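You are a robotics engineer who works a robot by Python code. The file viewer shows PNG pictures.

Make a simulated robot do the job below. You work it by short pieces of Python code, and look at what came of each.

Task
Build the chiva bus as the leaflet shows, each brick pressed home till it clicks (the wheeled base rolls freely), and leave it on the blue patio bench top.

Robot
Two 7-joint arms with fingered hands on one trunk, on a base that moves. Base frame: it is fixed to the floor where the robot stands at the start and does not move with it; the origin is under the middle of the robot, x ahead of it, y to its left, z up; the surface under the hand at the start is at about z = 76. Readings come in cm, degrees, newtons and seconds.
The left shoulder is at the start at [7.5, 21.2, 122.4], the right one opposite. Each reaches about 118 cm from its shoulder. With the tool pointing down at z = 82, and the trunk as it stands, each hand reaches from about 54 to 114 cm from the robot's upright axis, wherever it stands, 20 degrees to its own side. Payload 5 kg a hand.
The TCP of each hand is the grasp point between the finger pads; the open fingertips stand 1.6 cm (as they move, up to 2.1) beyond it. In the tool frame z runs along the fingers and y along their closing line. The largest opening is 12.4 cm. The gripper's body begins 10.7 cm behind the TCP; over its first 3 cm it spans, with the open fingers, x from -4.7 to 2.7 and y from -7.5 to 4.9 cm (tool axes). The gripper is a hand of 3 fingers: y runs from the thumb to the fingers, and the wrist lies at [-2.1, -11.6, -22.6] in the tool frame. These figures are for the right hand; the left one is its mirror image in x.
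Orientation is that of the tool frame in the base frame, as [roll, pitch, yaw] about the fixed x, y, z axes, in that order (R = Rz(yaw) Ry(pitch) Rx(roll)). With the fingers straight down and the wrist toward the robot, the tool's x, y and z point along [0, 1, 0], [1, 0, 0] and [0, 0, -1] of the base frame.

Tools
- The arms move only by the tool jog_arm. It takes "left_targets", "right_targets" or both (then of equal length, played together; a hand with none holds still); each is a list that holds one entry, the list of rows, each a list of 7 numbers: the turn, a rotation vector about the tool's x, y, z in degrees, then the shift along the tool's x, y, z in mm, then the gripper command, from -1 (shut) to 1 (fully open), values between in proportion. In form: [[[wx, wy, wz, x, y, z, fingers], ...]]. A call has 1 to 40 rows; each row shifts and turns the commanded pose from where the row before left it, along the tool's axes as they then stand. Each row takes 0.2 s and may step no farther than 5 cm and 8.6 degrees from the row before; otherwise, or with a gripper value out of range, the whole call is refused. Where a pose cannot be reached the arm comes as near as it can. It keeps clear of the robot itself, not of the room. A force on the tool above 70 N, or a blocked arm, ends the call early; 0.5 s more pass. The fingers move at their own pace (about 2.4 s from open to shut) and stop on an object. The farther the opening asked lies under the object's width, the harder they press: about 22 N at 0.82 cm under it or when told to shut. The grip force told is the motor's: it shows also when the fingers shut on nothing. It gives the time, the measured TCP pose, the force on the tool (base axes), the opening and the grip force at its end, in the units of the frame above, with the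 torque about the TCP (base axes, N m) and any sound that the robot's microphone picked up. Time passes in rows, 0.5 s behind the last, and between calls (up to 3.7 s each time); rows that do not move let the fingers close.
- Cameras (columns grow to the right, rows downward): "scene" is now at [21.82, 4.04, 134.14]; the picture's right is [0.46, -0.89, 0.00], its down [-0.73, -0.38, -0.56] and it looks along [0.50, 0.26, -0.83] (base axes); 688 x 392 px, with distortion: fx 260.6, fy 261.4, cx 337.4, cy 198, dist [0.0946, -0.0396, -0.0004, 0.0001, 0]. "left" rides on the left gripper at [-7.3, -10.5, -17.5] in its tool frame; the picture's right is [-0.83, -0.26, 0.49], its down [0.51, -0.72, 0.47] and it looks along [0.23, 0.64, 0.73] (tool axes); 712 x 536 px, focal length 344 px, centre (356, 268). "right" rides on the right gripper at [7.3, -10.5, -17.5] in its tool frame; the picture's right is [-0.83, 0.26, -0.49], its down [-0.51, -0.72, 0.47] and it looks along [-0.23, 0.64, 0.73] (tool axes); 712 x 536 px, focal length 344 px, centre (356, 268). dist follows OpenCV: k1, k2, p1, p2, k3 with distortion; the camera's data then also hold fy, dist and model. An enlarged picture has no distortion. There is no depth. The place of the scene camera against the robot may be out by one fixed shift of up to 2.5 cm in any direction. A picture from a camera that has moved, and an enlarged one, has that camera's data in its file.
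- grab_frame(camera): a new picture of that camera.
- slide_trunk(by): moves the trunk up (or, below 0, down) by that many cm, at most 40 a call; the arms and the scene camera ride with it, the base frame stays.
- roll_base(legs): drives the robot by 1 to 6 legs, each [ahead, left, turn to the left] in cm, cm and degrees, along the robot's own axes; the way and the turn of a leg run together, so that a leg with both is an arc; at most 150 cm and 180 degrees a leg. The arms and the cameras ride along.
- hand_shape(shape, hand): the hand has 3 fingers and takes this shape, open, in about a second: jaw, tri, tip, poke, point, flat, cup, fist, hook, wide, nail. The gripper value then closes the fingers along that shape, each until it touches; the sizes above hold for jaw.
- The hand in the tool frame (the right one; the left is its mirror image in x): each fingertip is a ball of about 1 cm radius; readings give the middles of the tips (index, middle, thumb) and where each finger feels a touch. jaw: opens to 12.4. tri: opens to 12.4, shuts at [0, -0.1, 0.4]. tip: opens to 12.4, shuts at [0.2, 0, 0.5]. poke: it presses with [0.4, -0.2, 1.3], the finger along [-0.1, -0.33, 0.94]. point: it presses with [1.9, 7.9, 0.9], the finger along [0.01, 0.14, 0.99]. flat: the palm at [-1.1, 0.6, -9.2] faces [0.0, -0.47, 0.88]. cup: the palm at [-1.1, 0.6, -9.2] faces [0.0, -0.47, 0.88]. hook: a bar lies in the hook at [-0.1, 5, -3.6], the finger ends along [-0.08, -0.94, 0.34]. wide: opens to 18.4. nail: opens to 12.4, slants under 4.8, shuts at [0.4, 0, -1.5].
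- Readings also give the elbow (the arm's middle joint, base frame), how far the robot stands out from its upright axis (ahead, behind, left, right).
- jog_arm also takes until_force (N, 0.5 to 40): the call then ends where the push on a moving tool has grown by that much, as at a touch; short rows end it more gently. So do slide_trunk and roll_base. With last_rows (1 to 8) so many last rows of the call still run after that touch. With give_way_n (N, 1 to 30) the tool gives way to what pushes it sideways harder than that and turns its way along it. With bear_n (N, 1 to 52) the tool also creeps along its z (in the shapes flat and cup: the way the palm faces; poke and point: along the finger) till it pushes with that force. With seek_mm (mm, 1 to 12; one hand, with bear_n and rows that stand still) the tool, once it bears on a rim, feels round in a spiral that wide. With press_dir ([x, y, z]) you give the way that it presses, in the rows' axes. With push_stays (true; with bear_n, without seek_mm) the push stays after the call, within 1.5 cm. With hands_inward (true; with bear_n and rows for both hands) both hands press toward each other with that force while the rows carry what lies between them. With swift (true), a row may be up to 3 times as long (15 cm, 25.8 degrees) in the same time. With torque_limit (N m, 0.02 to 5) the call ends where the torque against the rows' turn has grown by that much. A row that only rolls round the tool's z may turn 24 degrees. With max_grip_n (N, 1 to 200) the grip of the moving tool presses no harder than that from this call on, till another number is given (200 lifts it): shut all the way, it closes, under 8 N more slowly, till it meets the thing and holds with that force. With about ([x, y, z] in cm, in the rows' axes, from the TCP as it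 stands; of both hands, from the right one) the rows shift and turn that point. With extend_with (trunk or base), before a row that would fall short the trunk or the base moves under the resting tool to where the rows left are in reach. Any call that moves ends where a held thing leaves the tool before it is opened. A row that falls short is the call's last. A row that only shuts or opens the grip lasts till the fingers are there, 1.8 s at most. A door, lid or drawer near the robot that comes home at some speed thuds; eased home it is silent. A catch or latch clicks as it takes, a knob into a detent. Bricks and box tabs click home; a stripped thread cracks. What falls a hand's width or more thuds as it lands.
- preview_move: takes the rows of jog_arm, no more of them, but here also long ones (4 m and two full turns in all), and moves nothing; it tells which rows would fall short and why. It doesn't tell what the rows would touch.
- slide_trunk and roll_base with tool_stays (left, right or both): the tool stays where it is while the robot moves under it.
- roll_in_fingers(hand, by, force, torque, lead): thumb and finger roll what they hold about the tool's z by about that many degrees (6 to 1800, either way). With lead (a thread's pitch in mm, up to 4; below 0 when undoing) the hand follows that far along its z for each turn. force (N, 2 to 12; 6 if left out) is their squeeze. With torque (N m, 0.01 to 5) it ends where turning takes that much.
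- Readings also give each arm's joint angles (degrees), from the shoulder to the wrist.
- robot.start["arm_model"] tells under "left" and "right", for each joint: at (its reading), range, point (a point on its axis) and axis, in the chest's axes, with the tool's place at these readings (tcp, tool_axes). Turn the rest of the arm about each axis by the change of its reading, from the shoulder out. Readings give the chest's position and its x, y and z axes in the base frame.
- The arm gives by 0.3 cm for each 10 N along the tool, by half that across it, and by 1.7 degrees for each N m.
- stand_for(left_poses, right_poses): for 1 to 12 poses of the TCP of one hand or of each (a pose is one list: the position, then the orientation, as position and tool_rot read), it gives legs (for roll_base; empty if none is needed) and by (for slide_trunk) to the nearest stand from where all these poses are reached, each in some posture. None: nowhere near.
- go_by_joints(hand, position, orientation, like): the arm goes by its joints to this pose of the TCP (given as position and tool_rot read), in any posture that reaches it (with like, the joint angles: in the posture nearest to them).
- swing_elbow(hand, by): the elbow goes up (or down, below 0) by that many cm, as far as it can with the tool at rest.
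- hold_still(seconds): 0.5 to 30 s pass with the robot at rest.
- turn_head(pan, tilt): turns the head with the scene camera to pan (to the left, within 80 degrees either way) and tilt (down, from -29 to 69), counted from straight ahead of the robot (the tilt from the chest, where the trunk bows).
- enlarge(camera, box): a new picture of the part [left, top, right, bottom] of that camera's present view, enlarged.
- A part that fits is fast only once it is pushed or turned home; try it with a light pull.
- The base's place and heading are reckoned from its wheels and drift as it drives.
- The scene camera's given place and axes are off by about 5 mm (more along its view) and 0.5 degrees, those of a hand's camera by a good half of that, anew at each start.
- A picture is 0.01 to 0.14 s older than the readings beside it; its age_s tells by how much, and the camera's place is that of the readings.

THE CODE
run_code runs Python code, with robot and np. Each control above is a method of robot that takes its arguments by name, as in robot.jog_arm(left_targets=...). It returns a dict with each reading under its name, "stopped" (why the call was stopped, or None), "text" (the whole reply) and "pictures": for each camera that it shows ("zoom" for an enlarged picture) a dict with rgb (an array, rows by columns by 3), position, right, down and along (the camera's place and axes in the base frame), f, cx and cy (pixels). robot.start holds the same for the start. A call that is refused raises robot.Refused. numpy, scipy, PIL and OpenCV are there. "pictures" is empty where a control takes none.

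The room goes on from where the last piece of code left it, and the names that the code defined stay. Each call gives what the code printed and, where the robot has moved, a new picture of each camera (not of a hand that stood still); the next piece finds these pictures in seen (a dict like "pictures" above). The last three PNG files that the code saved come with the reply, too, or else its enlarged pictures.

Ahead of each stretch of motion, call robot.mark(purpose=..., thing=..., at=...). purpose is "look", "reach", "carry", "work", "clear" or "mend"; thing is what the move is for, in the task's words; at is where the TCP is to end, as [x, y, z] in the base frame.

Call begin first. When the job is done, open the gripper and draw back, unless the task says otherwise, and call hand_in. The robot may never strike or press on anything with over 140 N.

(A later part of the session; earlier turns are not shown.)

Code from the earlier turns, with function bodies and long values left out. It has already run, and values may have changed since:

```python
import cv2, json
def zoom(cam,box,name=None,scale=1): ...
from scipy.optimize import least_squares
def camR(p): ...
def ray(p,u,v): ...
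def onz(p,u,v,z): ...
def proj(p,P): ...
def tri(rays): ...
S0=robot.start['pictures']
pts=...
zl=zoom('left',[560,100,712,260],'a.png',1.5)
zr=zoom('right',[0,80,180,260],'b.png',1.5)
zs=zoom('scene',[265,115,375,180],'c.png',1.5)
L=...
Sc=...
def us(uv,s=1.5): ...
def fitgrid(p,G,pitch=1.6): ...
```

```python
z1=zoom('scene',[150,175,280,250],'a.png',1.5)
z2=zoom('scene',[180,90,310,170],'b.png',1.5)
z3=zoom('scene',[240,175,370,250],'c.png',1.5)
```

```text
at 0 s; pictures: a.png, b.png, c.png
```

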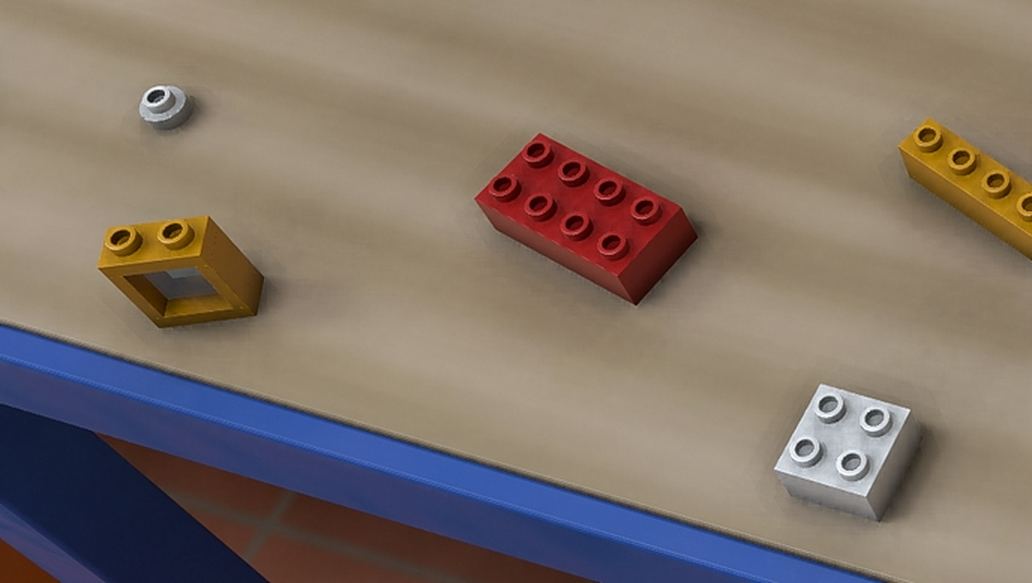

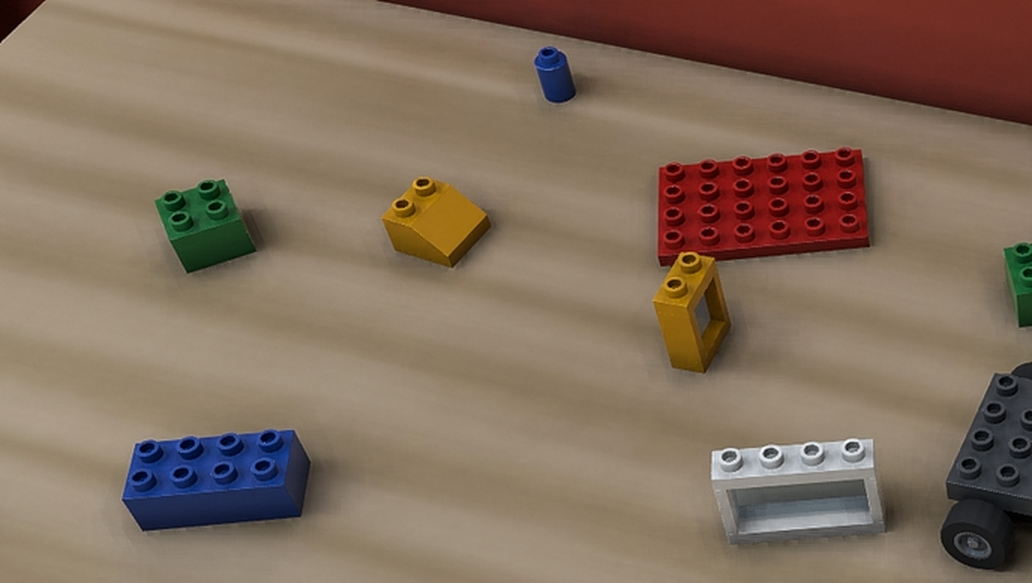

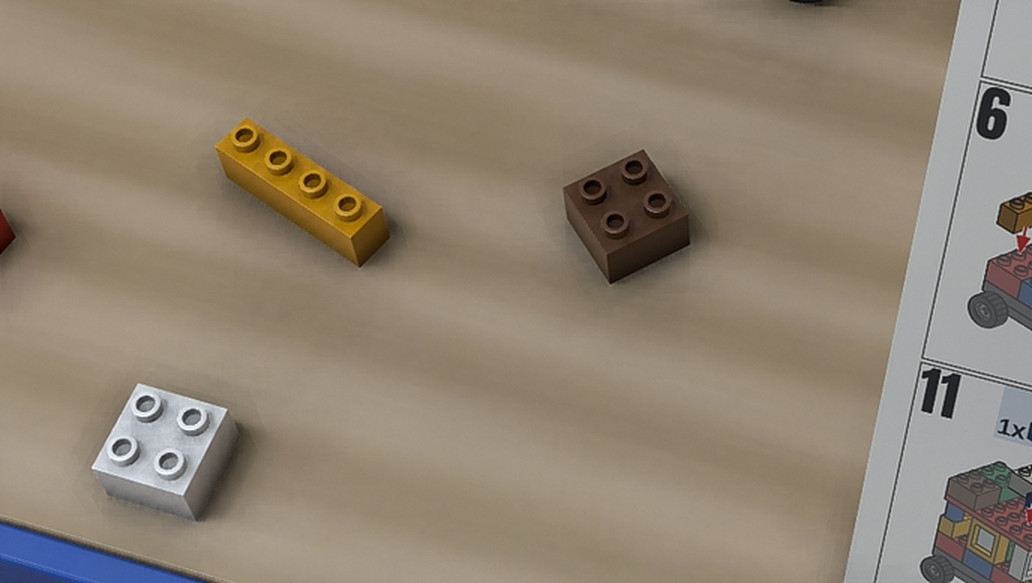

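```python
src = r'''
import numpy as np, cv2
from PIL import Image
from scipy.spatial.transform import Rotation as Rot
from scipy.optimize import least_squares
from scipy.ndimage import map_coordinates, gaussian_filter
DIM=dict(P=1.6,H=1.92,PL=0.64,SR=0.48,SI=0.29,SH=0.36,GAP=0.02,RR=0.78,LIP=0.35,BH=0.96)
def Rz(a): return Rot.from_euler('z',a,degrees=True).as_matrix()
def mkT(R,t):
    T=np.eye(4);T[:3,:3]=R;T[:3,3]=t;return T
def Txy(x,y,z,yaw): return mkT(Rz(yaw),[x,y,z])
def inv(T): return mkT(T[:3,:3].T,-T[:3,:3].T@T[:3,3])
def ap(T,P): return np.asarray(P,float)@T[:3,:3].T+T[:3,3]
def dT(x): return mkT(Rot.from_rotvec(np.radians(x[3:6])).as_matrix(),x[:3])
def vec(T): return np.r_[T[:3,3],np.degrees(Rot.from_matrix(T[:3,:3]).as_rotvec())]
def yawof(T): return np.degrees(np.arctan2(T[1,0],T[0,0]))
def camT(p):
    M=np.array([p['right'],p['down'],p['along']],float).T
    U,S,Vt=np.linalg.svd(M); return mkT(U@Vt,np.array(p['position'],float))
def pj(p,q):
    return np.c_[p['f']*q[:,0]/q[:,2]+p['cx'],p['f']*q[:,1]/q[:,2]+p['cy']]
def height(k):
    return {'b':DIM['H'],'p':DIM['PL'],'w':2*DIM['H'],'r':DIM['H'],'q':DIM['PL'],'s':DIM['H'],'base':DIM['BH']}[k[0]]
def studs(k):
    t,nx,ny=k;P=DIM['P']
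    if t=='s': return [(-P/2,-P/2),(-P/2,P/2)]
    return [((i-(nx-1)/2)*P,(j-(ny-1)/2)*P) for i in range(nx) for j in range(ny)]
def edges(k,c,step=0.12):
    # k=(type,nx,ny); local origin bottom centre; c camera in local frame. tags 0 top,1 vertical,2 bottom,3 stud outer,4 stud inner
    t,nx,ny=k;P=DIM['P'];h=height(k);O=[];D=[];G=[]
    def line(a,b,g):
        a=np.array(a,float);b=np.array(b,float);l=np.linalg.norm(b-a);n=max(2,int(l/step))
        s=np.linspace(min(.3,.12/l),1-min(.3,.12/l),n)[:,None];O.append(a+(b-a)*s);D.append(np.tile((b-a)/l,(n,1)));G.append(np.full(n,g))
    def circ(x,y,z,r,g,n,front=False):
        a=np.arange(n)*2*np.pi/n;u=np.c_[np.cos(a),np.sin(a),0*a];p=np.array([x,y,z])+r*u;d=np.c_[-u[:,1],u[:,0],0*a]
        if front:
            m=((c-p)*u).sum(1)/np.linalg.norm(c[:2]-p[:,:2],axis=1)>0.15;p=p[m];d=d[m]
        O.append(p);D.append(d);G.append(np.full(len(p),g))
    if t in 'rq':
        r=DIM['RR'];circ(0,0,h,r,0,40);circ(0,0,0,r,2,40,True)
        a0=np.arctan2(c[1],c[0]);da=np.arccos(min(1,r/np.hypot(c[0],c[1])))
        for a in(a0+da,a0-da): line([r*np.cos(a),r*np.sin(a),0],[r*np.cos(a),r*np.sin(a),h],1)
    else:
        X=nx*P/2-DIM['GAP']/2;Y=ny*P/2-DIM['GAP']/2
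        C=[(-X,-Y),(X,-Y),(X,Y),(-X,Y)];vis=[c[1]<-Y,c[0]>X,c[1]>Y,c[0]<-X]
        hh=[h,DIM['LIP'],DIM['LIP'],h] if t=='s' else [h]*4
        for i in range(4):
            a,b=C[i],C[(i+1)%4]
            if t!='s': line([*a,h],[*b,h],0)
            if vis[i]: line([*a,0],[*b,0],2)
            if vis[i] or vis[i-1]: line([*a,0],[*a,hh[i]],1)
        if t=='s':
            l=DIM['LIP']
            line([-X,-Y,h],[-X,Y,h],0);line([0,-Y,h],[0,Y,h],0);line([X,-Y,l],[X,Y,l],0)
            for y in(-Y,Y): line([-X,y,h],[0,y,h],0);line([0,y,h],[X,y,l],0)
    for x,y in studs(k):
        circ(x,y,h+DIM['SH'],DIM['SR'],3,20);circ(x,y,h+DIM['SH'],DIM['SI'],4,14)
    return np.vstack(O),np.vstack(D),np.concatenate(G)
def blocked(k,P,c,eps=0.03):
    # P (N,3), c camera, both in the part's frame
    t,nx,ny=k;h=height(k);d=c-P;L=np.linalg.norm(d,axis=1);d=d/L[:,None];d=np.where(abs(d)<1e-9,1e-9,d)
    def cyl(x,y,r,z0,z1):
        ox=P[:,0]-x;oy=P[:,1]-y;a=d[:,0]**2+d[:,1]**2;b=ox*d[:,0]+oy*d[:,1];q=b*b-a*(ox*ox+oy*oy-r*r);s=np.sqrt(np.maximum(q,0))
        t0=(-b-s)/a;t1=(-b+s)/a;u0=(z0-P[:,2])/d[:,2];u1=(z1-P[:,2])/d[:,2]
        lo=np.maximum(np.maximum(t0,np.minimum(u0,u1)),0);hi=np.minimum(t1,np.maximum(u0,u1));return (q>0)&(hi>lo)
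    if t in 'rq': B=cyl(0,0,DIM['RR']-eps,eps,h-eps)
    else:
        X=nx*.8-eps;Y=ny*.8-eps
        pl=[([1,0,0],X),([-1,0,0],X),([0,1,0],Y),([0,-1,0],Y),([0,0,1],h-eps),([0,0,-1],-eps)]
        if t=='s':
            n=np.array([h-DIM['LIP'],0,1.6]);n/=np.linalg.norm(n);pl.append((n,n[2]*h-eps))
        lo=np.zeros(len(P));hi=L.copy()
        for n,o in pl:
            n=np.array(n,float);dn=d@n;dn=np.where(abs(dn)<1e-9,1e-9,dn);tt=(o-P@n)/dn
            lo=np.where(dn<0,np.maximum(lo,tt),lo);hi=np.where(dn>0,np.minimum(hi,tt),hi)
        B=hi>lo
    for x,y in studs(k): B|=cyl(x,y,DIM['SR']+.02,h,h+DIM['SH']-eps)
    return B
def prep(p):
    if '_g' not in p:
        I=np.sqrt(p['rgb'].astype(np.float32)/255+0.01)
        p['_g']=[gaussian_filter(I[...,i],0.9) for i in range(3)]
    return p['_g']
def visible(p,k,Tc,others=(),tags=None,balls=()):
    # Tc: part -> camera ; others: list of (k,T part->camera); balls: (centre in camera, r)
    c=inv(Tc)[:3,3];O,D,G=edges(k,c);m=~blocked(k,O,c);Q=ap(Tc,O)
    for k2,T2 in others:
        Ti=inv(T2);m&=~blocked(k2,ap(Ti,Q),Ti[:3,3])
    u=Q/np.linalg.norm(Q,axis=1)[:,None]
    for b,r in balls: m&=np.linalg.norm(np.cross(u,b),axis=1)>r
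    if tags is not None: m&=np.isin(G,tags)
    uv=pj(p,Q);H,W=p['rgb'].shape[:2]
    m&=(uv[:,0]>4)&(uv[:,0]<W-5)&(uv[:,1]>4)&(uv[:,1]<H-5)&(Q[:,2]>1)
    if p.get('mask') is not None:
        ii=np.clip(np.round(uv).astype(int),0,[W-1,H-1]);m&=~p['mask'][ii[:,1],ii[:,0]]
    return O[m],D[m],G[m]
def match(p,k,Tc,rng,others=(),tags=None,balls=(),thr=0.006):
    O,D,G=visible(p,k,Tc,others,tags,balls)
    if len(O)==0: return dict(O=O,G=G,n=np.zeros((0,2)),uv=np.zeros((0,2)),w=np.zeros(0))
    uv=pj(p,ap(Tc,O));t=pj(p,ap(Tc,O+D*.01))-uv;t/=np.linalg.norm(t,axis=1)[:,None]+1e-12;n=np.c_[-t[:,1],t[:,0]]
    s=np.arange(-rng-1,rng+1.01,.5);g=prep(p);pr=0
    for o in(-1,0,1):
        X=uv[:,None,:]+s[None,:,None]*n[:,None,:]+o*t[:,None,:]
        pr=pr+np.stack([map_coordinates(c,[X[...,1],X[...,0]],order=1,mode='nearest') for c in g],-1)/3
    gr=np.linalg.norm(pr[:,2:]-pr[:,:-2],axis=2);s=s[1:-1]
    pk=np.zeros_like(gr);pk[:,1:-1]=np.where((gr[:,1:-1]>=gr[:,2:])&(gr[:,1:-1]>=gr[:,:-2]),gr[:,1:-1],0)
    i=np.clip(np.argmax(np.sqrt(pk)*np.exp(-.5*(s/(rng*.8))**2),1),1,len(s)-2);r=np.arange(len(O))
    a,b,c=gr[r,i-1],gr[r,i],gr[r,i+1];off=s[i]+.5*np.clip((a-c)/(2*(a-2*b+c)-1e-9),-.5,.5);m=pk[r,i]>thr
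    return dict(O=O[m],G=G[m],n=n[m],uv=(uv+off[:,None]*n)[m],w=np.clip(b[m]/.03,.2,1))
def resid(p,m,Tc): return ((pj(p,ap(Tc,m['O']))-m['uv'])*m['n']).sum(1)*m['w'] if len(m['O']) else np.zeros(0)
def score(p,k,Tc,vis):
    O,D,G=vis;uv=pj(p,ap(Tc,O));t=pj(p,ap(Tc,O+D*.01))-uv;t/=np.linalg.norm(t,axis=1)[:,None]+1e-12;n=np.c_[-t[:,1],t[:,0]]
    g=prep(p);a=uv+n*1.2;b=uv-n*1.2
    d=np.stack([map_coordinates(c,[a[:,1],a[:,0]],order=1,mode='nearest')-map_coordinates(c,[b[:,1],b[:,0]],order=1,mode='nearest') for c in g],-1)
    return np.sqrt(np.linalg.norm(d,axis=1)+.01).mean()
def draw(p,items,name=None,scale=1.5,balls=()):
    im=cv2.resize(np.ascontiguousarray((255*(p['rgb']/255.)**.75).astype(np.uint8)),None,fx=scale,fy=scale,interpolation=cv2.INTER_CUBIC)
    for a,(k,Tc) in enumerate(items):
        O,D,G=visible(p,k,Tc,[x for b,x in enumerate(items) if b!=a],balls=balls)
        for u,v in (pj(p,ap(Tc,O))+.5)*scale-.5: cv2.circle(im,(int(round(u*8)),int(round(v*8))),6,(0,255,255) if a%2==0 else (255,0,255),-1,cv2.LINE_AA,3)
    if name: Image.fromarray(im).save(name)
    return im
'''
open('vis.py','w').write(src); exec(src)
def fit(k,T0,pics,dof='xyw',rngs=(8,5,3,2,2),others=(),tags=None,prior=None,CT=None):
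    CT=CT or camT
    idx=['xyzuvw'.index(c) for c in dof];x=np.zeros(6);Ci=[inv(CT(p)) for p in pics]
    def TT(y):
        x6=np.zeros(6);x6[idx]=y;return T0@dT(x6)
    y=np.zeros(len(idx))
    for rng in rngs:
        M=[match(p,k,C@TT(y),rng,[(k2,C@T2) for k2,T2 in others],tags) for p,C in zip(pics,Ci)]
        f=lambda y:np.concatenate([resid(p,m,C@TT(y)) for p,m,C in zip(pics,M,Ci)]+([y/np.array(prior)] if prior else []))
        r=least_squares(f,y,loss='soft_l1',f_scale=max(.4,rng/5));y=r.x
    return TT(y),len(r.fun),float(np.median(abs(r.fun)))
def init(p,k,a,b,ia,ib,z):
    A=onz(p,*us(a),z+height(k)+DIM['SH']);B=onz(p,*us(b),z+height(k)+DIM['SH']);S=np.array(studs(k))
    d=S[ib]-S[ia];yaw=0 if ia==ib else np.degrees(np.arctan2(*(B-A)[1::-1])-np.arctan2(d[1],d[0]))
    c=(A+B)/2-Rz(yaw)@np.r_[(S[ia]+S[ib])/2,0];return Txy(c[0],c[1],z,yaw)
zt=74.7
K=dict(base=('base',8,4),blue24=('b',4,2),red24a=('b',4,2),red24b=('b',4,2),yel24=('b',4,2),green1=('b',2,2),green2=('b',2,2),slope=('s',2,2),wr1=('q',1,1),wr2=('q',1,1),wwin=('w',4,1),yel14=('b',4,1),ywin1=('w',2,1),ywin2=('w',2,1),cyl1=('r',1,1),cyl2=('r',1,1),roof=('p',6,4),brown=('b',2,2),white=('b',2,2),blue14=('b',4,1),yplate=('p',2,2))
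I0=dict(red24a=(z1,(504,185),(613,245),0,6),white=(z1,(804,450),(853,463),0,2),ywin1=(z1,(121,238),(174,232),0,1),wr1=(z1,(157,96),(157,96),0,0),
yel14=(z3,(245,136),(347,205),0,3),brown=(z3,(614,222),(656,202),0,2),
blue24=(z2,(141,477),(264,466),0,6),green1=(z2,(180,218),(216,207),0,2),slope=(z2,(402,204),(423,184),0,1),cyl1=(z2,(548,52),(548,52),0,0),roof=(z2,(672,236),(849,222),0,20),ywin2=(z2,(674,284),(690,259),0,1),wwin=(z2,(729,456),(852,446),0,3),
green2=(zs,(486,120),(531,111),0,2),yplate=(zs,(902,196),(930,175),0,2),cyl2=(zs,(838,13),(838,13),0,0))
W0={}
for n,(p,a,b,ia,ib) in I0.items():
    T=init(p,K[n],a,b,ia,ib,zt);T,N,e=fit(K[n],T,[p],'xyzw',rngs=(4,3,2,2));W0[n]=T;print(n,T[:3,3],round(yawof(T),1),N,round(e,2))
for p,nm in((z1,'a.png'),(z2,'b.png'),(z3,'c.png')): draw(p,[(K[n],inv(camT(p))@T) for n,T in W0.items()],nm,2)
```

```text
red24a [42.14 48.07 74.37] -91.4 550 0.29
white [39.1  34.68 74.26] -79.7 322 0.27
ywin1 [34.01 58.09 74.  ] -53.8 275 0.24
wr1 [37.93 61.25 78.12] 43.8 93 0.29
yel14 [49.52 36.75 74.04] -98.7 380 0.35
brown [53.84 26.19 74.1 ] -31.5 339 0.24
blue24 [52.31 64.96 74.3 ] -55.1 537 0.39
green1 [64.39 77.41 73.79] -33.5 326 0.39
slope [69.61 68.06 73.78] -84.0 261 0.4
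cyl1 [81.08 70.21 73.58] -3.8 113 0.14
roof [77.62 55.34 74.33] -54.4 1187 0.44
ywin2 [69.15 52.95 73.94] 13.7 276 0.33
wwin [62.12 42.48 74.44] -56.4 391 0.36
green2 [78.95 40.78 73.98] -48.7 324 0.37
yplate [84.05 27.19 73.27] -14.8 303 0.45
cyl2 [87.9  31.65 74.76] -40.6 114 0.19
at 0 s; pictures: a.png, b.png, c.png
```

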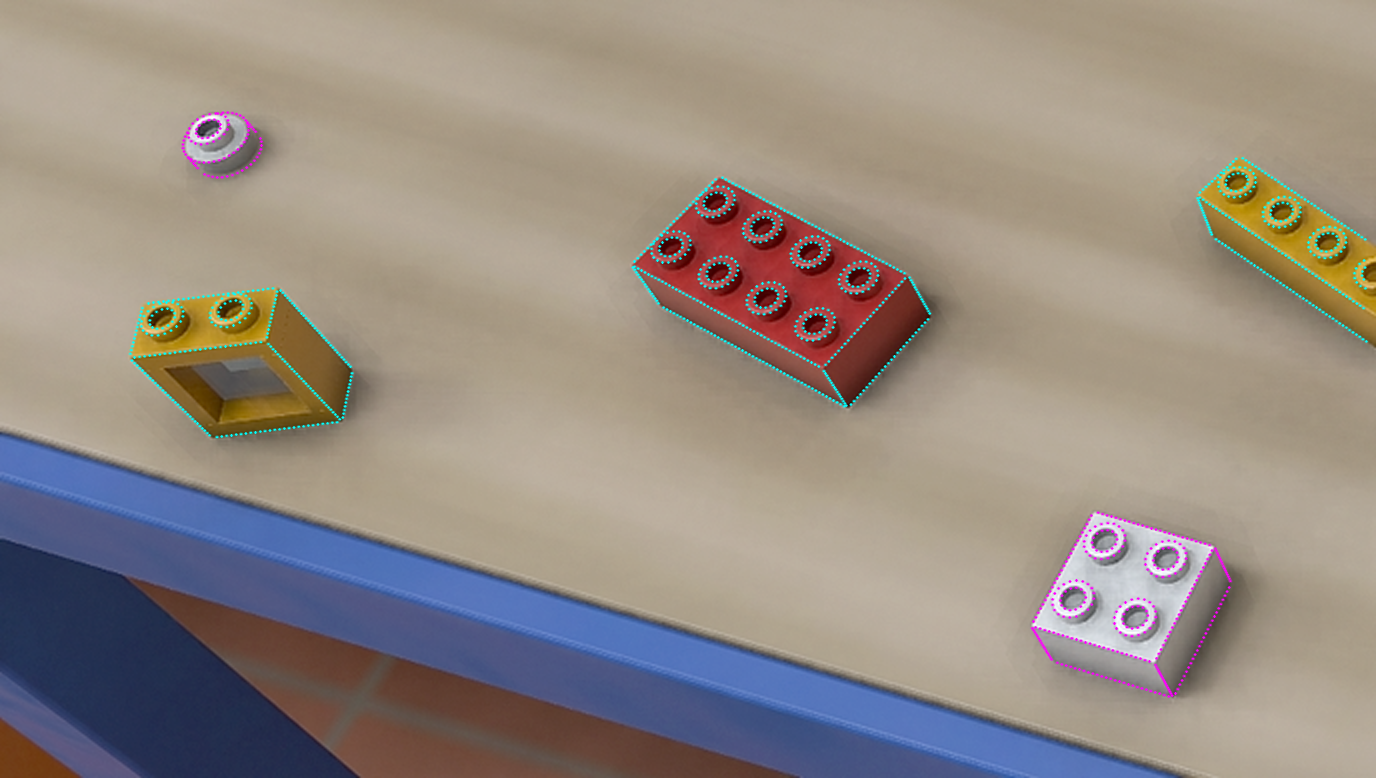

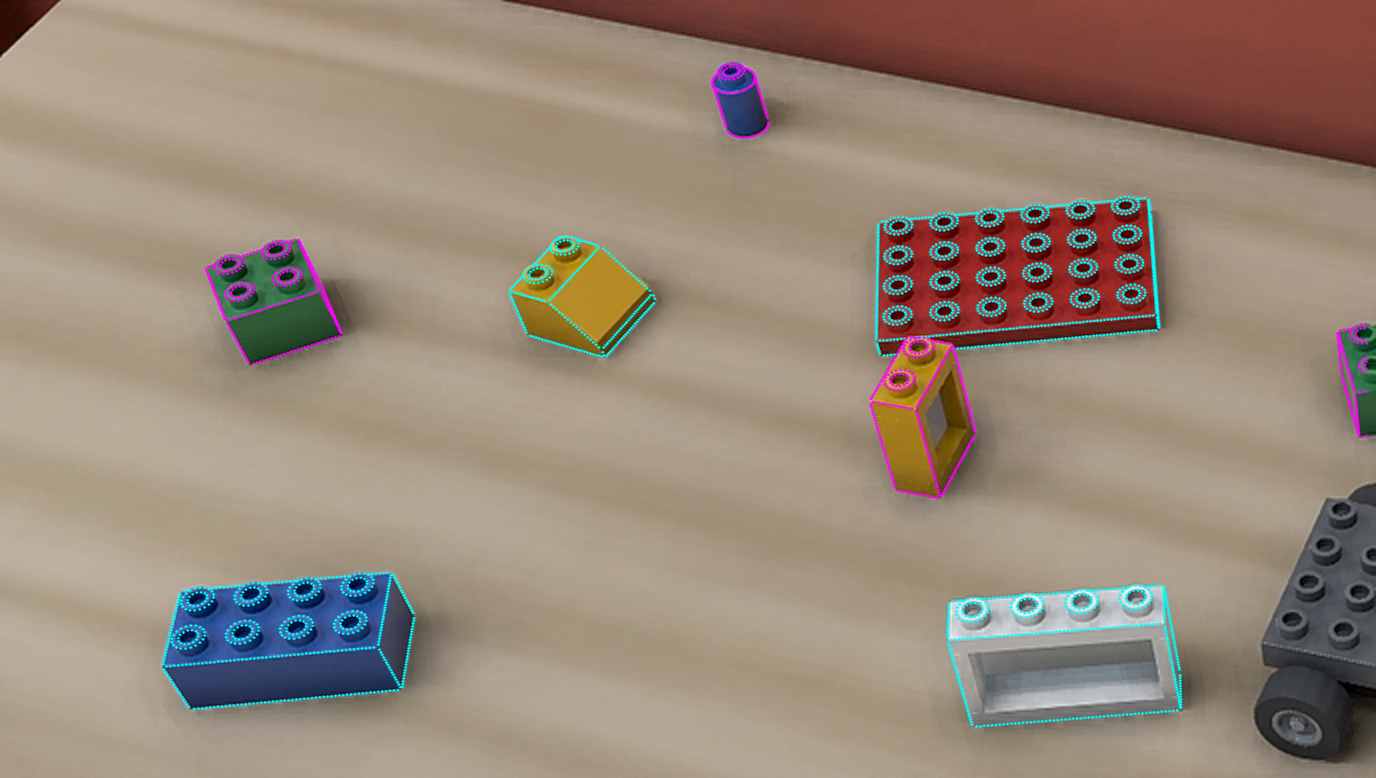

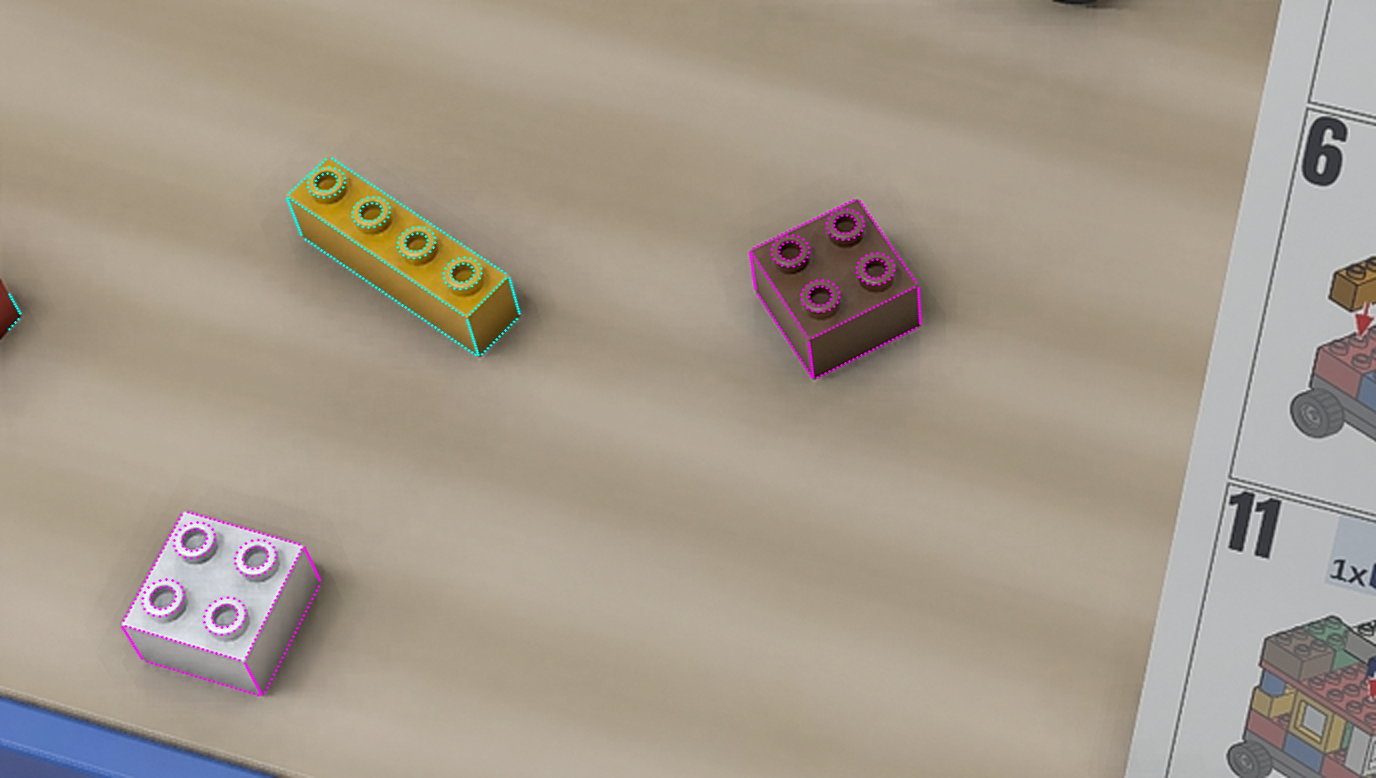

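```python
def zoomat(cam,P,w=None,T=None,full=None):
    full=full or CUR[cam]; H,Wd=full['rgb'].shape[:2]
    q=dict(full); 
    uv=proj(q,P)[0]; w=w or Wd/6; h=w*H/Wd
    l=np.clip(uv[0]-w/2,0,Wd-w); t=np.clip(uv[1]-h/2,0,H-h)
    z=zoom(cam,[int(l),int(t),int(l+w),int(t+h)]); z['cam']=cam; return z
CUR=dict(S0)
off=np.array([-0.5,-1.5,1.7])
zb=zoomat('left',W0['blue24'][:3,3]+off+[0,0,1],130)
def coarse(k,T0,p,r=1.0,st=0.1,CT=None,others=(),yaws=(0,)):
    CT=CT or camT;Ci=inv(CT(p));vis=visible(p,k,Ci@T0,[(k2,Ci@T2) for k2,T2 in others]);vis=[a[::2] for a in vis];best=(-1,None)
    for w in yaws:
      for x in np.arange(-r,r+1e-6,st):
        for y in np.arange(-r,r+1e-6,st):
            T=T0@Txy(x,y,0,w);s=score(p,k,Ci@T,vis)
            if s>best[0]:best=(s,T)
    return best[1]
T=W0['blue24'].copy();T[:3,3]+=off
T=coarse(K['blue24'],T,zb,1.2);T,N,e=fit(K['blue24'],T,[zb],'xyzuvw');print(vec(T),N,e)
def fitdims(lst,keys):
    for it in range(2):
      for key in keys:
        v0=DIM[key];out=[]
        for v in v0+np.linspace(-.06,.06,7)/(1+2*it):
            DIM[key]=v;c=0
            for k,T,p in lst:
                T2,N,e=fit(k,T,[p],'xyzuvw',rngs=(4,3));Tc=inv(camT(p))@T2;r=resid(p,match(p,k,Tc,3),Tc);c+=np.mean(np.sqrt(r*r+.1))
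            out.append((c,v))
        DIM[key]=min(out)[1];print(key,DIM[key],min(out)[0])
DIM['SH']=.42
fitdims([(K['blue24'],T,zb),(K['white'],W0['white'],z1),(K['brown'],W0['brown'],z3)],['SH','SR','SI','GAP','H'])
T,N,e=fit(K['blue24'],T,[zb],'xyzuvw');print(vec(T),N,e)
draw(zb,[(K['blue24'],inv(camT(zb))@T)],'a.png')
```

```text
[ 51.69  63.03  75.55  -0.33  -0.07 -55.26] 554 0.4768572198673189
SH 0.45999999999999996 1.8455988451257392
SR 0.48 1.8455988451257392
SI 0.29 1.8455988451257392
GAP 0.06000000000000001 1.7383584220844668
H 1.94 1.7293920063332107
SH 0.43999999999999995 1.7003911902645674
SR 0.4666666666666667 1.6707698741627572
SI 0.29666666666666663 1.6652075455113757
GAP 0.07333333333333335 1.6484424198282337
H 1.9266666666666665 1.6460189020810834
[ 51.66  62.97  75.85   0.38  -0.45 -55.29] 428 0.21472862547004934
at 0 s; pictures: a.png
```

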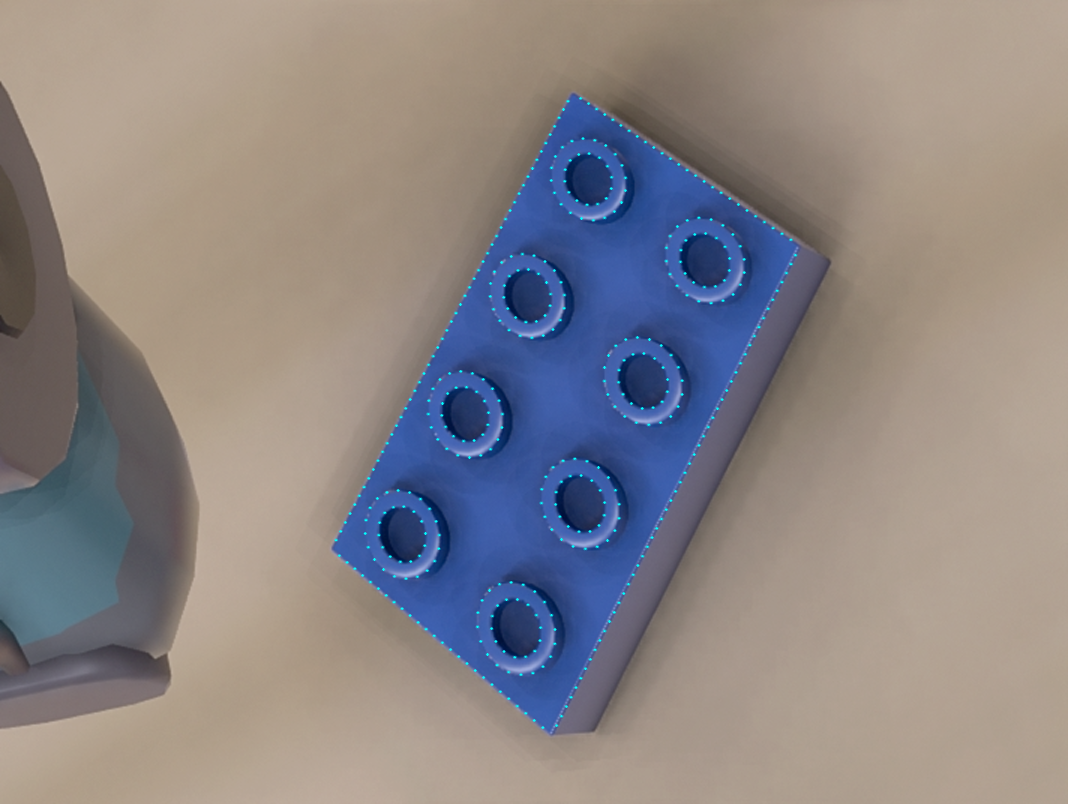

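```python
src=src.replace("X=nx*.8-eps;Y=ny*.8-eps","X=nx*.8-eps-DIM['GAP']/2;Y=ny*.8-eps-DIM['GAP']/2").replace("SR=0.48,SI=0.29,SH=0.36,GAP=0.02,RR=0.78,LIP=0.35","SR=0.47,SI=0.295,SH=0.45,GAP=0.06,RR=0.76,LIP=0.4")
exec(src)
CAL={c:np.zeros(6) for c in('scene','left','right')}
for p in(z1,z2,z3,zs):p['cam']='scene'
zl['cam']='left';zr['cam']='right'
def CT(p,cal=None): return camT(p)@dT((cal or CAL)[p['cam']])
W0['base']=Txy(68.9,31.35,77.9-.45-DIM['BH'],-77.3)
W0['base']=fit(K['base'],coarse(K['base'],W0['base'],zs,.5),[zs],'xyzw',tags=(0,3,4),rngs=(4,3,2))[0];print(vec(W0['base']))
for n,(p,a,b,ia,ib) in I0.items():
    if n in('wr1','cyl1','cyl2'): T=init(p,K[n],a,b,ia,ib,74.4);W0[n]=fit(K[n],T,[p],'xy',rngs=(4,3,2,2))[0]
    else: W0[n]=fit(K[n],W0[n],[p],'xyzw',rngs=(4,3,2,2))[0]
    print(n,W0[n][:3,3],round(yawof(W0[n]),1))
off=np.array([51.66,62.97,75.85])-W0['blue24'][:3,3];print(off)
CAL['scene'][:3]=camT(z1)[:3,:3].T@off
ZT=75.85
Wd={}
for n,T in W0.items():
    T=T.copy();T[:3,3]+=off
    if n!='base':
        o=CT(z1)[:3,3];d=T[:3,3]-o;T[:3,3]=o+d*(ZT-o[2])/d[2]
    Wd[n]=T
OBS=[(n,I0[n][0]) for n in I0]+[('base',zs),('blue24',zb)]
for cam,names in(('left',['roof','wwin','green2','base','yplate','slope','ywin2','cyl1','cyl2']),('right',['green2','yplate','cyl2','base'])):
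    for n in names:
        z=zl if (n,cam)==('base','left') else zr if (n,cam)==('base','right') else zoomat(cam,Wd[n][:3,3]+[0,0,1])
        OBS.append((n,z))
def BA(OBS,W,rngs=(4,3,2,2),free=('scene','left','right'),pri=None,first=True,fixz=False):
    global ZT
    names=sorted({n for n,p in OBS}); ex=[n for n in names if n=='base']
    pri=pri or dict(scene=[2,2,2,.5,.5,.5],left=[.3]*6,right=[.3]*6)
    def unpack(x):
        cal=dict(CAL);i=0
        for c in free: cal[c]=x[i:i+6];i+=6
        z=x[i];i+=1;w={}
        for n in names: w[n]=Txy(x[i],x[i+1],z+(x[-1] if n=='base' else 0),x[i+2]);i+=3
        return cal,z,w
    x=np.concatenate([CAL[c] for c in free]+[[ZT]]+[[W[n][0,3],W[n][1,3],yawof(W[n])] for n in names]+[[W['base'][2,3]-ZT]])
    x0=x.copy()
    for it,rng in enumerate(rngs):
        cal,z,w=unpack(x);M=[]
        for n,p in OBS:
            T=w[n];tg=(0,3,4) if n=='base' else None
            if it==0 and first:
                T=coarse(K[n],T,p,.7,.1,CT=CT);T=fit(K[n],T,[p],'xy' if K[n][0] in 'rq' else 'xyzw',rngs=(5,3),tags=tg,CT=CT)[0]
            m=match(p,K[n],inv(CT(p,cal))@T,rng,tags=tg);m['w']=m['w']*min(1,np.sqrt(150/max(1,len(m['w']))));M.append(m)
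        def f(x):
            cal,z,w=unpack(x)
            return np.concatenate([resid(p,m,inv(CT(p,cal))@w[n]) for (n,p),m in zip(OBS,M)]+[cal[c]/np.array(pri[c])*1.5 for c in free]+[(x-x0)*.01])
        r=least_squares(f,x,loss='soft_l1',f_scale=3 if it==0 else 1,max_nfev=15);x=r.x
    cal,z,w=unpack(x);CAL.update(cal);ZT=z;W.update(w)
    print('ZT',round(z,2),{c:CAL[c] for c in free})
    print([(n,p['cam'][0],round(float(np.median(abs(resid(p,m,inv(CT(p))@w[n])))),2)) for (n,p),m in zip(OBS,M) if len(m['w'])])
import time;t=time.time();BA(OBS,Wd);print(time.time()-t)
for n,T in Wd.items():print(n,T[:3,3],round(yawof(T),1))
draw(zs,[(K[n],inv(CT(zs))@T) for n,T in Wd.items()],'a.png',2)
Ti=inv(Wd['base'])
for uv in[(416,451),(710,512)]:
    o,d=ray(zs,*us(uv));C=CT(zs)@inv(camT(zs));o=ap(Ti@C,o);d=(Ti@C)[:3,:3]@d
    for y in(-4.6,-4.9,-5.2):print(o+d*(y-o[1])/d[1])
```

```text
[ 68.73  31.21  76.83   0.     0.   -77.32]
red24a [42.08 47.92 74.51] -91.4
white [38.93 34.36 74.82] -79.7
ywin1 [33.91 57.62 74.47] -53.6
wr1 [38.99 65.04 74.4 ] 0.0
yel14 [49.32 36.52 74.41] -98.7
brown [53.59 26.01 74.53] -31.5
blue24 [52.16 64.68 74.53] -55.1
green1 [64.22 77.12 73.99] -33.6
slope [69.34 67.72 74.08] -84.1
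cyl1 [80.24 69.26 74.4 ] 0.0
roof [77.48 55.22 74.41] -54.3
ywin2 [68.93 52.71 74.18] 13.6
wwin [61.93 42.3  74.67] -56.3
green2 [78.68 40.6  74.21] -48.7
yplate [83.47 26.99 73.8 ] -14.7
cyl2 [88.28 31.81 74.4 ] 0.0
[-0.5  -1.71  1.32]
ZT 75.58 {'scene': array([ 1.22,  0.51, -1.47,  0.21,  0.03, -0.12]), 'left': array([ 0.01, -0.02,  0.22, -0.1 , -0.13, -0.03]), 'right': array([ 0.01,  0.02, -0.18, -0.17, -0.33,  0.14])}
[('red24a', 's', 0.1), ('white', 's', 0.14), ('ywin1', 's', 0.1), ('wr1', 's', 0.26), ('yel14', 's', 0.11), ('brown', 's', 0.11), ('blue24', 's', 0.16), ('green1', 's', 0.23), ('slope', 's', 0.29), ('cyl1', 's', 0.33), ('roof', 's', 0.14), ('ywin2', 's', 0.2), ('wwin', 's', 0.16), ('green2', 's', 0.2), ('yplate', 's', 0.26), ('cyl2', 's', 0.39), ('base', 's', 0.09), ('blue24', 'l', 0.19), ('roof', 'l', 0.12), ('wwin', 'l', 0.21), ('green2', 'l', 0.22), ('base', 'l', 0.11), ('yplate', 'l', 0.27), ('slope', 'l', 0.37), ('ywin2', 'l', 0.18), ('cyl1', 'l', 0.56), ('cyl2', 'l', 0.53), ('green2', 'r', 0.34), ('yplate', 'r', 0.19), ('cyl2', 'r', 0.57), ('base', 'r', 0.11)]
7.532523155212402
red24a [41.69 46.27 75.58] -91.3
white [38.65 32.88 75.58] -79.5
ywin1 [33.5  55.89 75.58] -53.6
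wr1 [38.56 63.25 75.58] 0.7
yel14 [48.92 34.85 75.58] -98.6
brown [53.26 24.42 75.58] -31.3
blue24 [51.79 63.1  75.58] -55.1
green1 [63.47 74.94 75.58] -33.3
slope [68.66 65.76 75.58] -83.9
cyl1 [79.85 67.72 75.58] 4.7
roof [77.12 53.66 75.58] -54.2
ywin2 [68.32 50.9  75.58] 13.7
wwin [61.7  40.83 75.58] -56.2
green2 [78.12 38.91 75.58] -48.8
yplate [82.52 25.2  75.58] -14.6
cyl2 [87.93 30.27 75.58] 2.1
base [68.48 29.71 77.83] -77.2
[-4.89 -4.6  -0.76]
[-4.76 -4.9  -0.4 ]
[-4.63 -5.2  -0.03]
[ 4.95 -4.6  -0.8 ]
[ 5.02 -4.9  -0.44]
[ 5.09 -5.2  -0.07]
at 0 s; pictures: a.png
```

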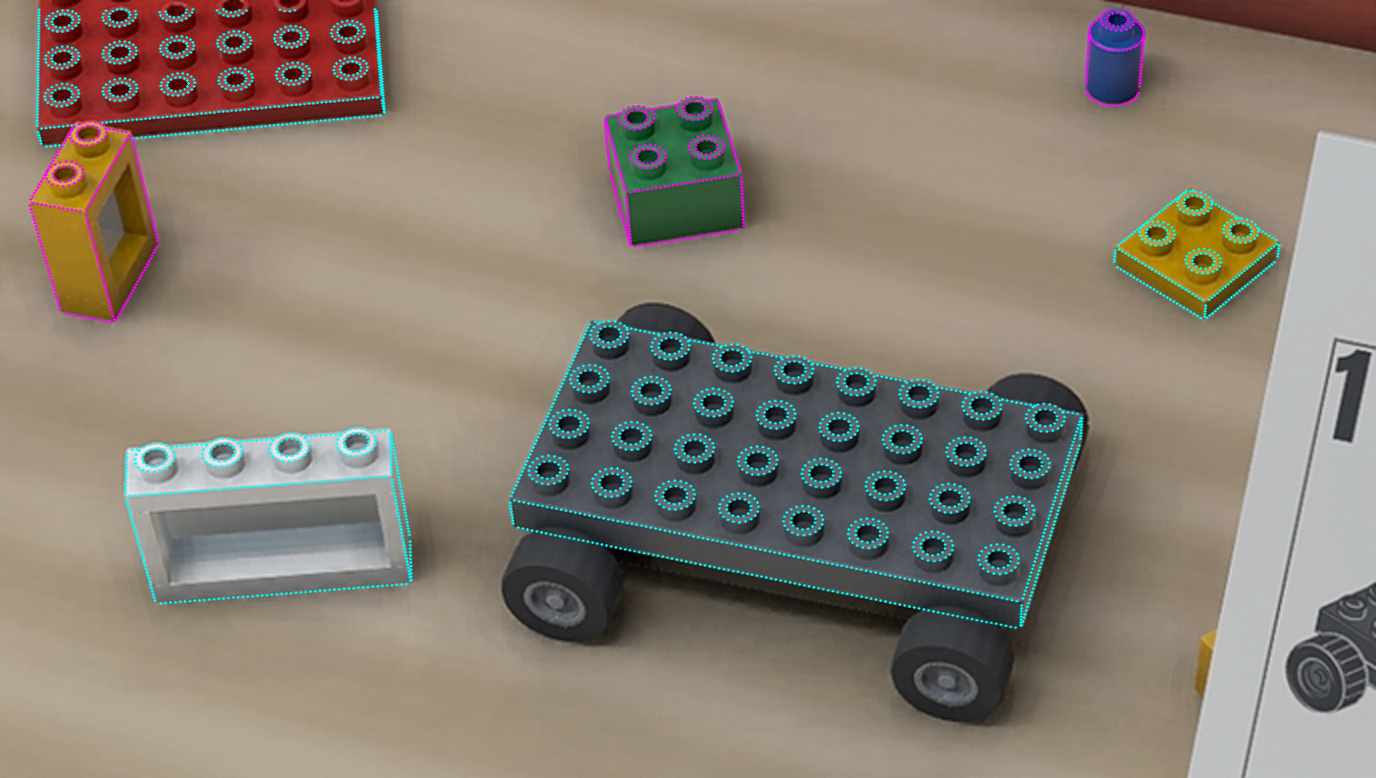

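```python
AM=robot.start['arm_model']
def chestT(r): return mkT(np.array(r['chest axes']).T,r['chest position'])
def toolT(r,h): return mkT(Rot.from_euler('xyz',r[h+'_tool_rot'],degrees=True).as_matrix(),r[h+'_position'])
def down(P,phi): return mkT(Rot.from_euler('xyz',[180,0,90+phi],degrees=True).as_matrix(),P)
def rod(a,t):
    Kx=np.array([[0,-a[2],a[1]],[a[2],0,-a[0]],[-a[1],a[0],0]]);return np.eye(3)+np.sin(t)*Kx+(1-np.cos(t))*Kx@Kx
AMc={h:(np.array(m['point']),np.array(m['axis'])/np.linalg.norm(m['axis'],axis=1)[:,None],np.array(m['at']),np.array(m['range']),mkT(Rot.from_matrix(np.array(m['tool_axes']).T).as_matrix(),m['tcp'])) for h,m in AM.items()}
def FK(h,q,C):
    P,A,q0,rg,T0=AMc[h];T=C.copy();pts=[];ax=[]
    for i in range(7):
        pts.append(T[:3,:3]@P[i]+T[:3,3]);ax.append(T[:3,:3]@A[i]);R=rod(A[i],np.radians(q[i]-q0[i]));T=T@mkT(R,P[i]-R@P[i])
    return T@T0,np.array(pts),np.array(ax)
def IK(h,Tg,C,q,it=60,mid=0.02):
    rg=AMc[h][3];q=np.array(q,float);m=rg.mean(1);hw=(rg[:,1]-rg[:,0])/2
    for k in range(it):
        T,p,a=FK(h,q,C);e=np.r_[Tg[:3,3]-T[:3,3],30*Rot.from_matrix(Tg[:3,:3]@T[:3,:3].T).as_rotvec()]
        if np.linalg.norm(e)<.02 and k>8:break
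        J=np.vstack([np.cross(a,T[:3,3]-p).T,30*a.T]);Ji=J.T@np.linalg.inv(J@J.T+4*np.eye(6))
        u=(q-m)/hw;dq=Ji@e+(np.eye(7)-np.linalg.pinv(J)@J)@(-mid*8*u**5)*(k<it-15)
        dq*=min(1,.3/max(abs(dq)));q=np.clip(q+np.degrees(dq),rg[:,0]+1,rg[:,1]-1)
    return q,float(np.linalg.norm(e))
R0=robot.start;C0=chestT(R0)
for h in('left','right'):
    T,p,a=FK(h,R0[h+'_joint angles'],C0);print(T[:3,3],R0[h+'_position']);print(p); print(ap(inv(T),p[4:]))
S0['right']['cam']='right';S0['scene']['cam']='scene';S0['left']['cam']='left'
def onzc(p,u,v,z):
    o,d=ray(p,u,v);C=CT(p)@inv(camT(p));o=ap(C,o);d=C[:3,:3]@d;return o+d*(z-o[2])/d[2]
print('red',onzc(zr if 0 else S0['right'],277,237,77.5),'yel',onzc(zs,*us((901,478)),77.5),onzc(zs,*us((899,516)),75.6))
for uv in[(186,81),(58,197),(588,349),(348,254),(547,313)]:print(onzc(S0['scene'],*uv,75.6))
def rng_phi(h,P,C,q0):
    out=[]
    for sg in(-1,1):
        q,e=IK(h,down(P,0),C,q0);ph=0
        if e>.3: return None
        while abs(ph)<180:
            q2,e=IK(h,down(P,ph+sg*10),C,q,30)
            if e>.3:break
            q=q2;ph+=sg*10
        out.append(ph)
    return out
for st in[(0,0,0),(-8,35,0),(-12,40,10)]:
    C=Txy(st[0],st[1],0,st[2])@C0
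    print(st,{n:rng_phi('left',np.r_[P,77.5],C,R0['left_joint angles']) for n,P in dict(bus=(54,50),red=(41.7,46.3),white=(38.7,33),ywin1=(33.5,56),roof=(77,54),cyl2=(88,30),redb=(80,8),yel=(66,17),wr2=(86,13)).items()})
```

```text
[ 56.53  61.14 100.45] [56.55, 61.09, 100.31]
[[  7.54  12.79 122.61]
 [  7.54  21.16 122.61]
 [  6.06  33.9  116.14]
 [  5.83  64.59 102.28]
 [ 19.01  66.42 108.25]
 [ 44.97  63.27 123.01]
 [ 48.28  63.28 118.61]]
[[  5.3  -37.53  -7.78]
 [  2.13 -11.58 -22.55]
 [  2.13  -8.27 -18.16]]
[60.12 -1.35 98.98] [60.07, -1.35, 98.75]
[[  7.54 -12.8  122.61]
 [  7.54 -21.18 122.61]
 [ 17.7  -27.77 114.89]
 [ 43.76 -40.6   97.84]
 [ 47.65 -28.43 104.87]
 [ 48.54  -3.48 121.54]
 [ 51.85  -3.48 117.15]]
[[-27.09 -12.46  -5.88]
 [ -2.14 -11.58 -22.55]
 [ -2.13  -8.26 -18.16]]
red [80.32  6.45 77.5 ] yel [68.82 18.93 77.5 ] [68.88 18.86 75.6 ]
[78.13 96.63 75.6 ]
[23.61 86.21 75.6 ]
[ 48.79 -37.27  75.6 ]
[44.2 11.4 75.6]
[ 52.14 -30.07  75.6 ]
(0, 0, 0) {'bus': [-180, 80], 'red': [-180, 140], 'white': None, 'ywin1': [-180, 180], 'roof': [-160, 100], 'cyl2': [-120, 90], 'redb': [-180, 60], 'yel': [-180, 40], 'wr2': [-150, 70]}
(-8, 35, 0) {'bus': [-180, 40], 'red': [-180, 80], 'white': [-180, 70], 'ywin1': None, 'roof': [-180, 70], 'cyl2': [-80, 60], 'redb': [-80, 30], 'yel': [-180, 40], 'wr2': [-60, 30]}
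(-12, 40, 10) {'bus': [-180, 40], 'red': [-180, 70], 'white': [-180, 60], 'ywin1': [-180, 90], 'roof': [-100, 110], 'cyl2': None, 'redb': None, 'yel': [-110, 40], 'wr2': None}
at 0 s; pictures: none, as the robot has not moved
```

```python
from scipy.spatial.transform import Slerp
ST=dict(R0); GR={'left':1.,'right':1.}; LOG=[]
def upd(r,show=('left',)):
    for k,v in r.items():
        if k!='pictures': ST[k]=v
    for c,p in r.get('pictures',{}).items():
        if c!='zoom': p['cam']=c; CUR[c]=p
    LOG.append({k:v for k,v in r.items() if k!='pictures'})
    extra=[l for l in r['text'].split('\n') if not any(l.startswith(a) for a in('left_','right_','time','trunk','robot x','stands','chest','head'))]
    print('t',r.get('time'),'stopped',r['stopped'],extra)
    for h in show: print('  ',h,r[h+'_position'],r[h+'_tool_rot'],'F',r[h+'_force'],'M',r[h+'_torque'],'w',r[h+'_gripper_width'],'g',r[h+'_grip_force'],r[h+'_fingertips'],r[h+'_joint angles'],[ (k,v) for k,v in r.items() if k.startswith(h) and 'touch' in k])
    return r
def tcp(h): return toolT(ST,h)
def gval(w): return float(np.clip(w/12.4*2-1,-1,1))
def path(T0,vias,T1,step=3.6,ang=7.5,rad=4,rot=(0,1),n=None):
    P=[T0[:3,3]]+[np.array(v,float) for v in vias]+[T1[:3,3]];Q=[P[0]]
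    for i in range(1,len(P)-1):
        a,b,c=P[i-1:i+2];la,lc=np.linalg.norm(a-b),np.linalg.norm(c-b)
        A=b+(a-b)*min(rad/max(la,1e-6),.5);C=b+(c-b)*min(rad/max(lc,1e-6),.5)
        Q+=[(1-t)**2*A+2*t*(1-t)*b+t*t*C for t in np.linspace(0,1,9)]
    Q.append(P[-1]);Q=np.array(Q);s=np.r_[0,np.cumsum(np.linalg.norm(np.diff(Q,axis=0),axis=1)+1e-9)]
    w=Rot.from_matrix(T0[:3,:3].T@T1[:3,:3]).as_rotvec()
    for N in ([n] if n else range(1,120)):
        v=np.minimum(1,np.minimum(np.arange(1,N+1)/2.5,np.arange(N,0,-1)/3.));u=np.cumsum(v)/v.sum()
        ur=np.clip((u-rot[0])/(rot[1]-rot[0]),0,1)
        if np.diff(np.r_[0,u]).max()*s[-1]<=step and np.diff(np.r_[0,ur]).max()*np.degrees(np.linalg.norm(w))<=ang:break
    return [mkT(T0[:3,:3]@Rot.from_rotvec(w*b).as_matrix(),[np.interp(a*s[-1],s,Q[:,i]) for i in range(3)]) for a,b in zip(u,ur)]
def rows(T0,Ts,g):
    g=np.broadcast_to(g,len(Ts));o=[]
    for T,gg in zip(Ts,g):
        v=vec(inv(T0)@T);o.append([float(a) for a in(*v[3:],*(v[:3]*10),gg)]);T0=T
    return o
def jog(h,Ts,g=None,**kw):
    g=GR[h] if g is None else g;rw=rows(tcp(h),Ts,g);GR[h]=rw[-1][-1]
    while len(rw)>40:
        r=upd(robot.jog_arm(**{h+'_targets':[rw[:40]]},**kw),(h,));rw=rw[40:]
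        if r['stopped']:return r
    return upd(robot.jog_arm(**{h+'_targets':[rw]},**kw),(h,))
def prev(h,Ts,g=None):
    r=robot.preview_move(**{h+'_targets':[rows(tcp(h),Ts,GR[h] if g is None else g)]});print(r['text']);return r
T1=down([64,-4,112],0);Ts=path(tcp('right'),[[60.1,-1.4,106]],T1)
r=prev('right',Ts);print({k:v for k,v in r.items() if k!='text'})
```

```text
every row is in reach
right fingertips at the last pose, as now bent (base frame): [[71.1, -3.1, 111.6], [71.1, -5.6, 111.5], [56.8, -4.0, 111.8]]
{'stopped': None, 'every row is in reach': '', 'right fingertips at the last pose, as now bent (base frame)': [[71.1, -3.1, 111.6], [71.1, -5.6, 111.5], [56.8, -4.0, 111.8]], 'pictures': {}}
at 0 s; pictures: scene
```

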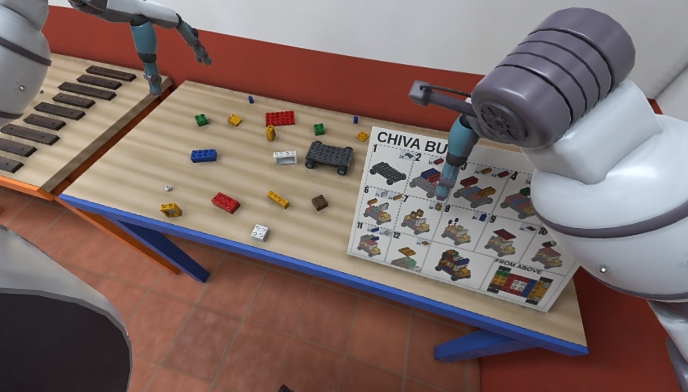

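```python
T1=down([66,-6,112],0);Ts=path(tcp('right'),[[60.1,-1.4,106]],T1)
robot.mark(purpose='look',thing='bricks behind the leaflet',at=[66,-6,112])
r=jog('right',Ts);print(r['text'])
```

```text
t 1.2 stopped stopped in row 4 (right hand): the arm was blocked; the commanded pose is now the measured one ["right joints allow a turn about the tool's z of: [80.0, -250.0]", 'the right forearm leant on something, up to 33 N', 'stops so far: 1', 'stopped in row 4 (right hand): the arm was blocked; the commanded pose is now the measured one']
   right [60.29, -1.54, 103.59] [-180.0, 0.0, 90.1] F [0.6, 0.6, 0.1] M [0.01, 0.0, -0.01] w 12.35 g 0.0 [[0.92, 7.16, 0.41], [-1.59, 7.15, 0.46], [0.03, -7.26, 0.2]] [90.5, 29.2, -54.9, 130.8, 41.7, -115.4, 72.0] []
time: 1.2
left_position: [56.56, 61.05, 100.31]
left_tool_rot: [180.0, 0.0, 90.0]
left_force: [0.5, -0.2, 0.7]
left_torque: [0.0, 0.01, 0.0]
left_gripper_width: 12.37
left_grip_force: 0.1
left_shape: jaw
left_fingertips: [[-0.79, 7.1, 0.34], [1.61, 7.24, 0.46], [-0.02, -7.23, 0.22]]
left_joint angles: [15.5, 62.6, 36.8, 113.9, 67.4, -82.7, 6.2]
left_elbow: [5.71, 64.75, 102.14]
right_position: [60.29, -1.54, 103.59]
right_tool_rot: [-180.0, 0.0, 90.1]
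right_force: [0.6, 0.6, 0.1]
right_torque: [0.01, 0.0, -0.01]
right_gripper_width: 12.35
right_grip_force: 0.0
right_shape: jaw
right_fingertips: [[0.92, 7.16, 0.41], [-1.59, 7.15, 0.46], [0.03, -7.26, 0.2]]
right_joint angles: [90.5, 29.2, -54.9, 130.8, 41.7, -115.4, 72.0]
right_elbow: [46.67, -42.05, 104.36]
right joints allow a turn about the tool's z of: [80.0, -250.0]
the right forearm leant on something, up to 33 N
trunk travel left (down, up): [-41.9, 14.5]
robot x, y, heading: [-0.37, 0.11, 0.2]
stands out: [69.9, 26.4, 73.3, 51.0]
chest position: [5.75, -0.02, 123.45]
chest axes: [[0.8797, -0.0001, -0.4754], [0.0001, 1.0, 0.0001], [0.4754, -0.0002, 0.8797]]
head pan, tilt: [27.6, 55.8]
stops so far: 1
stopped in row 4 (right hand): the arm was blocked; the commanded pose is now the measured one
at 1 s; pictures: scene, right
```

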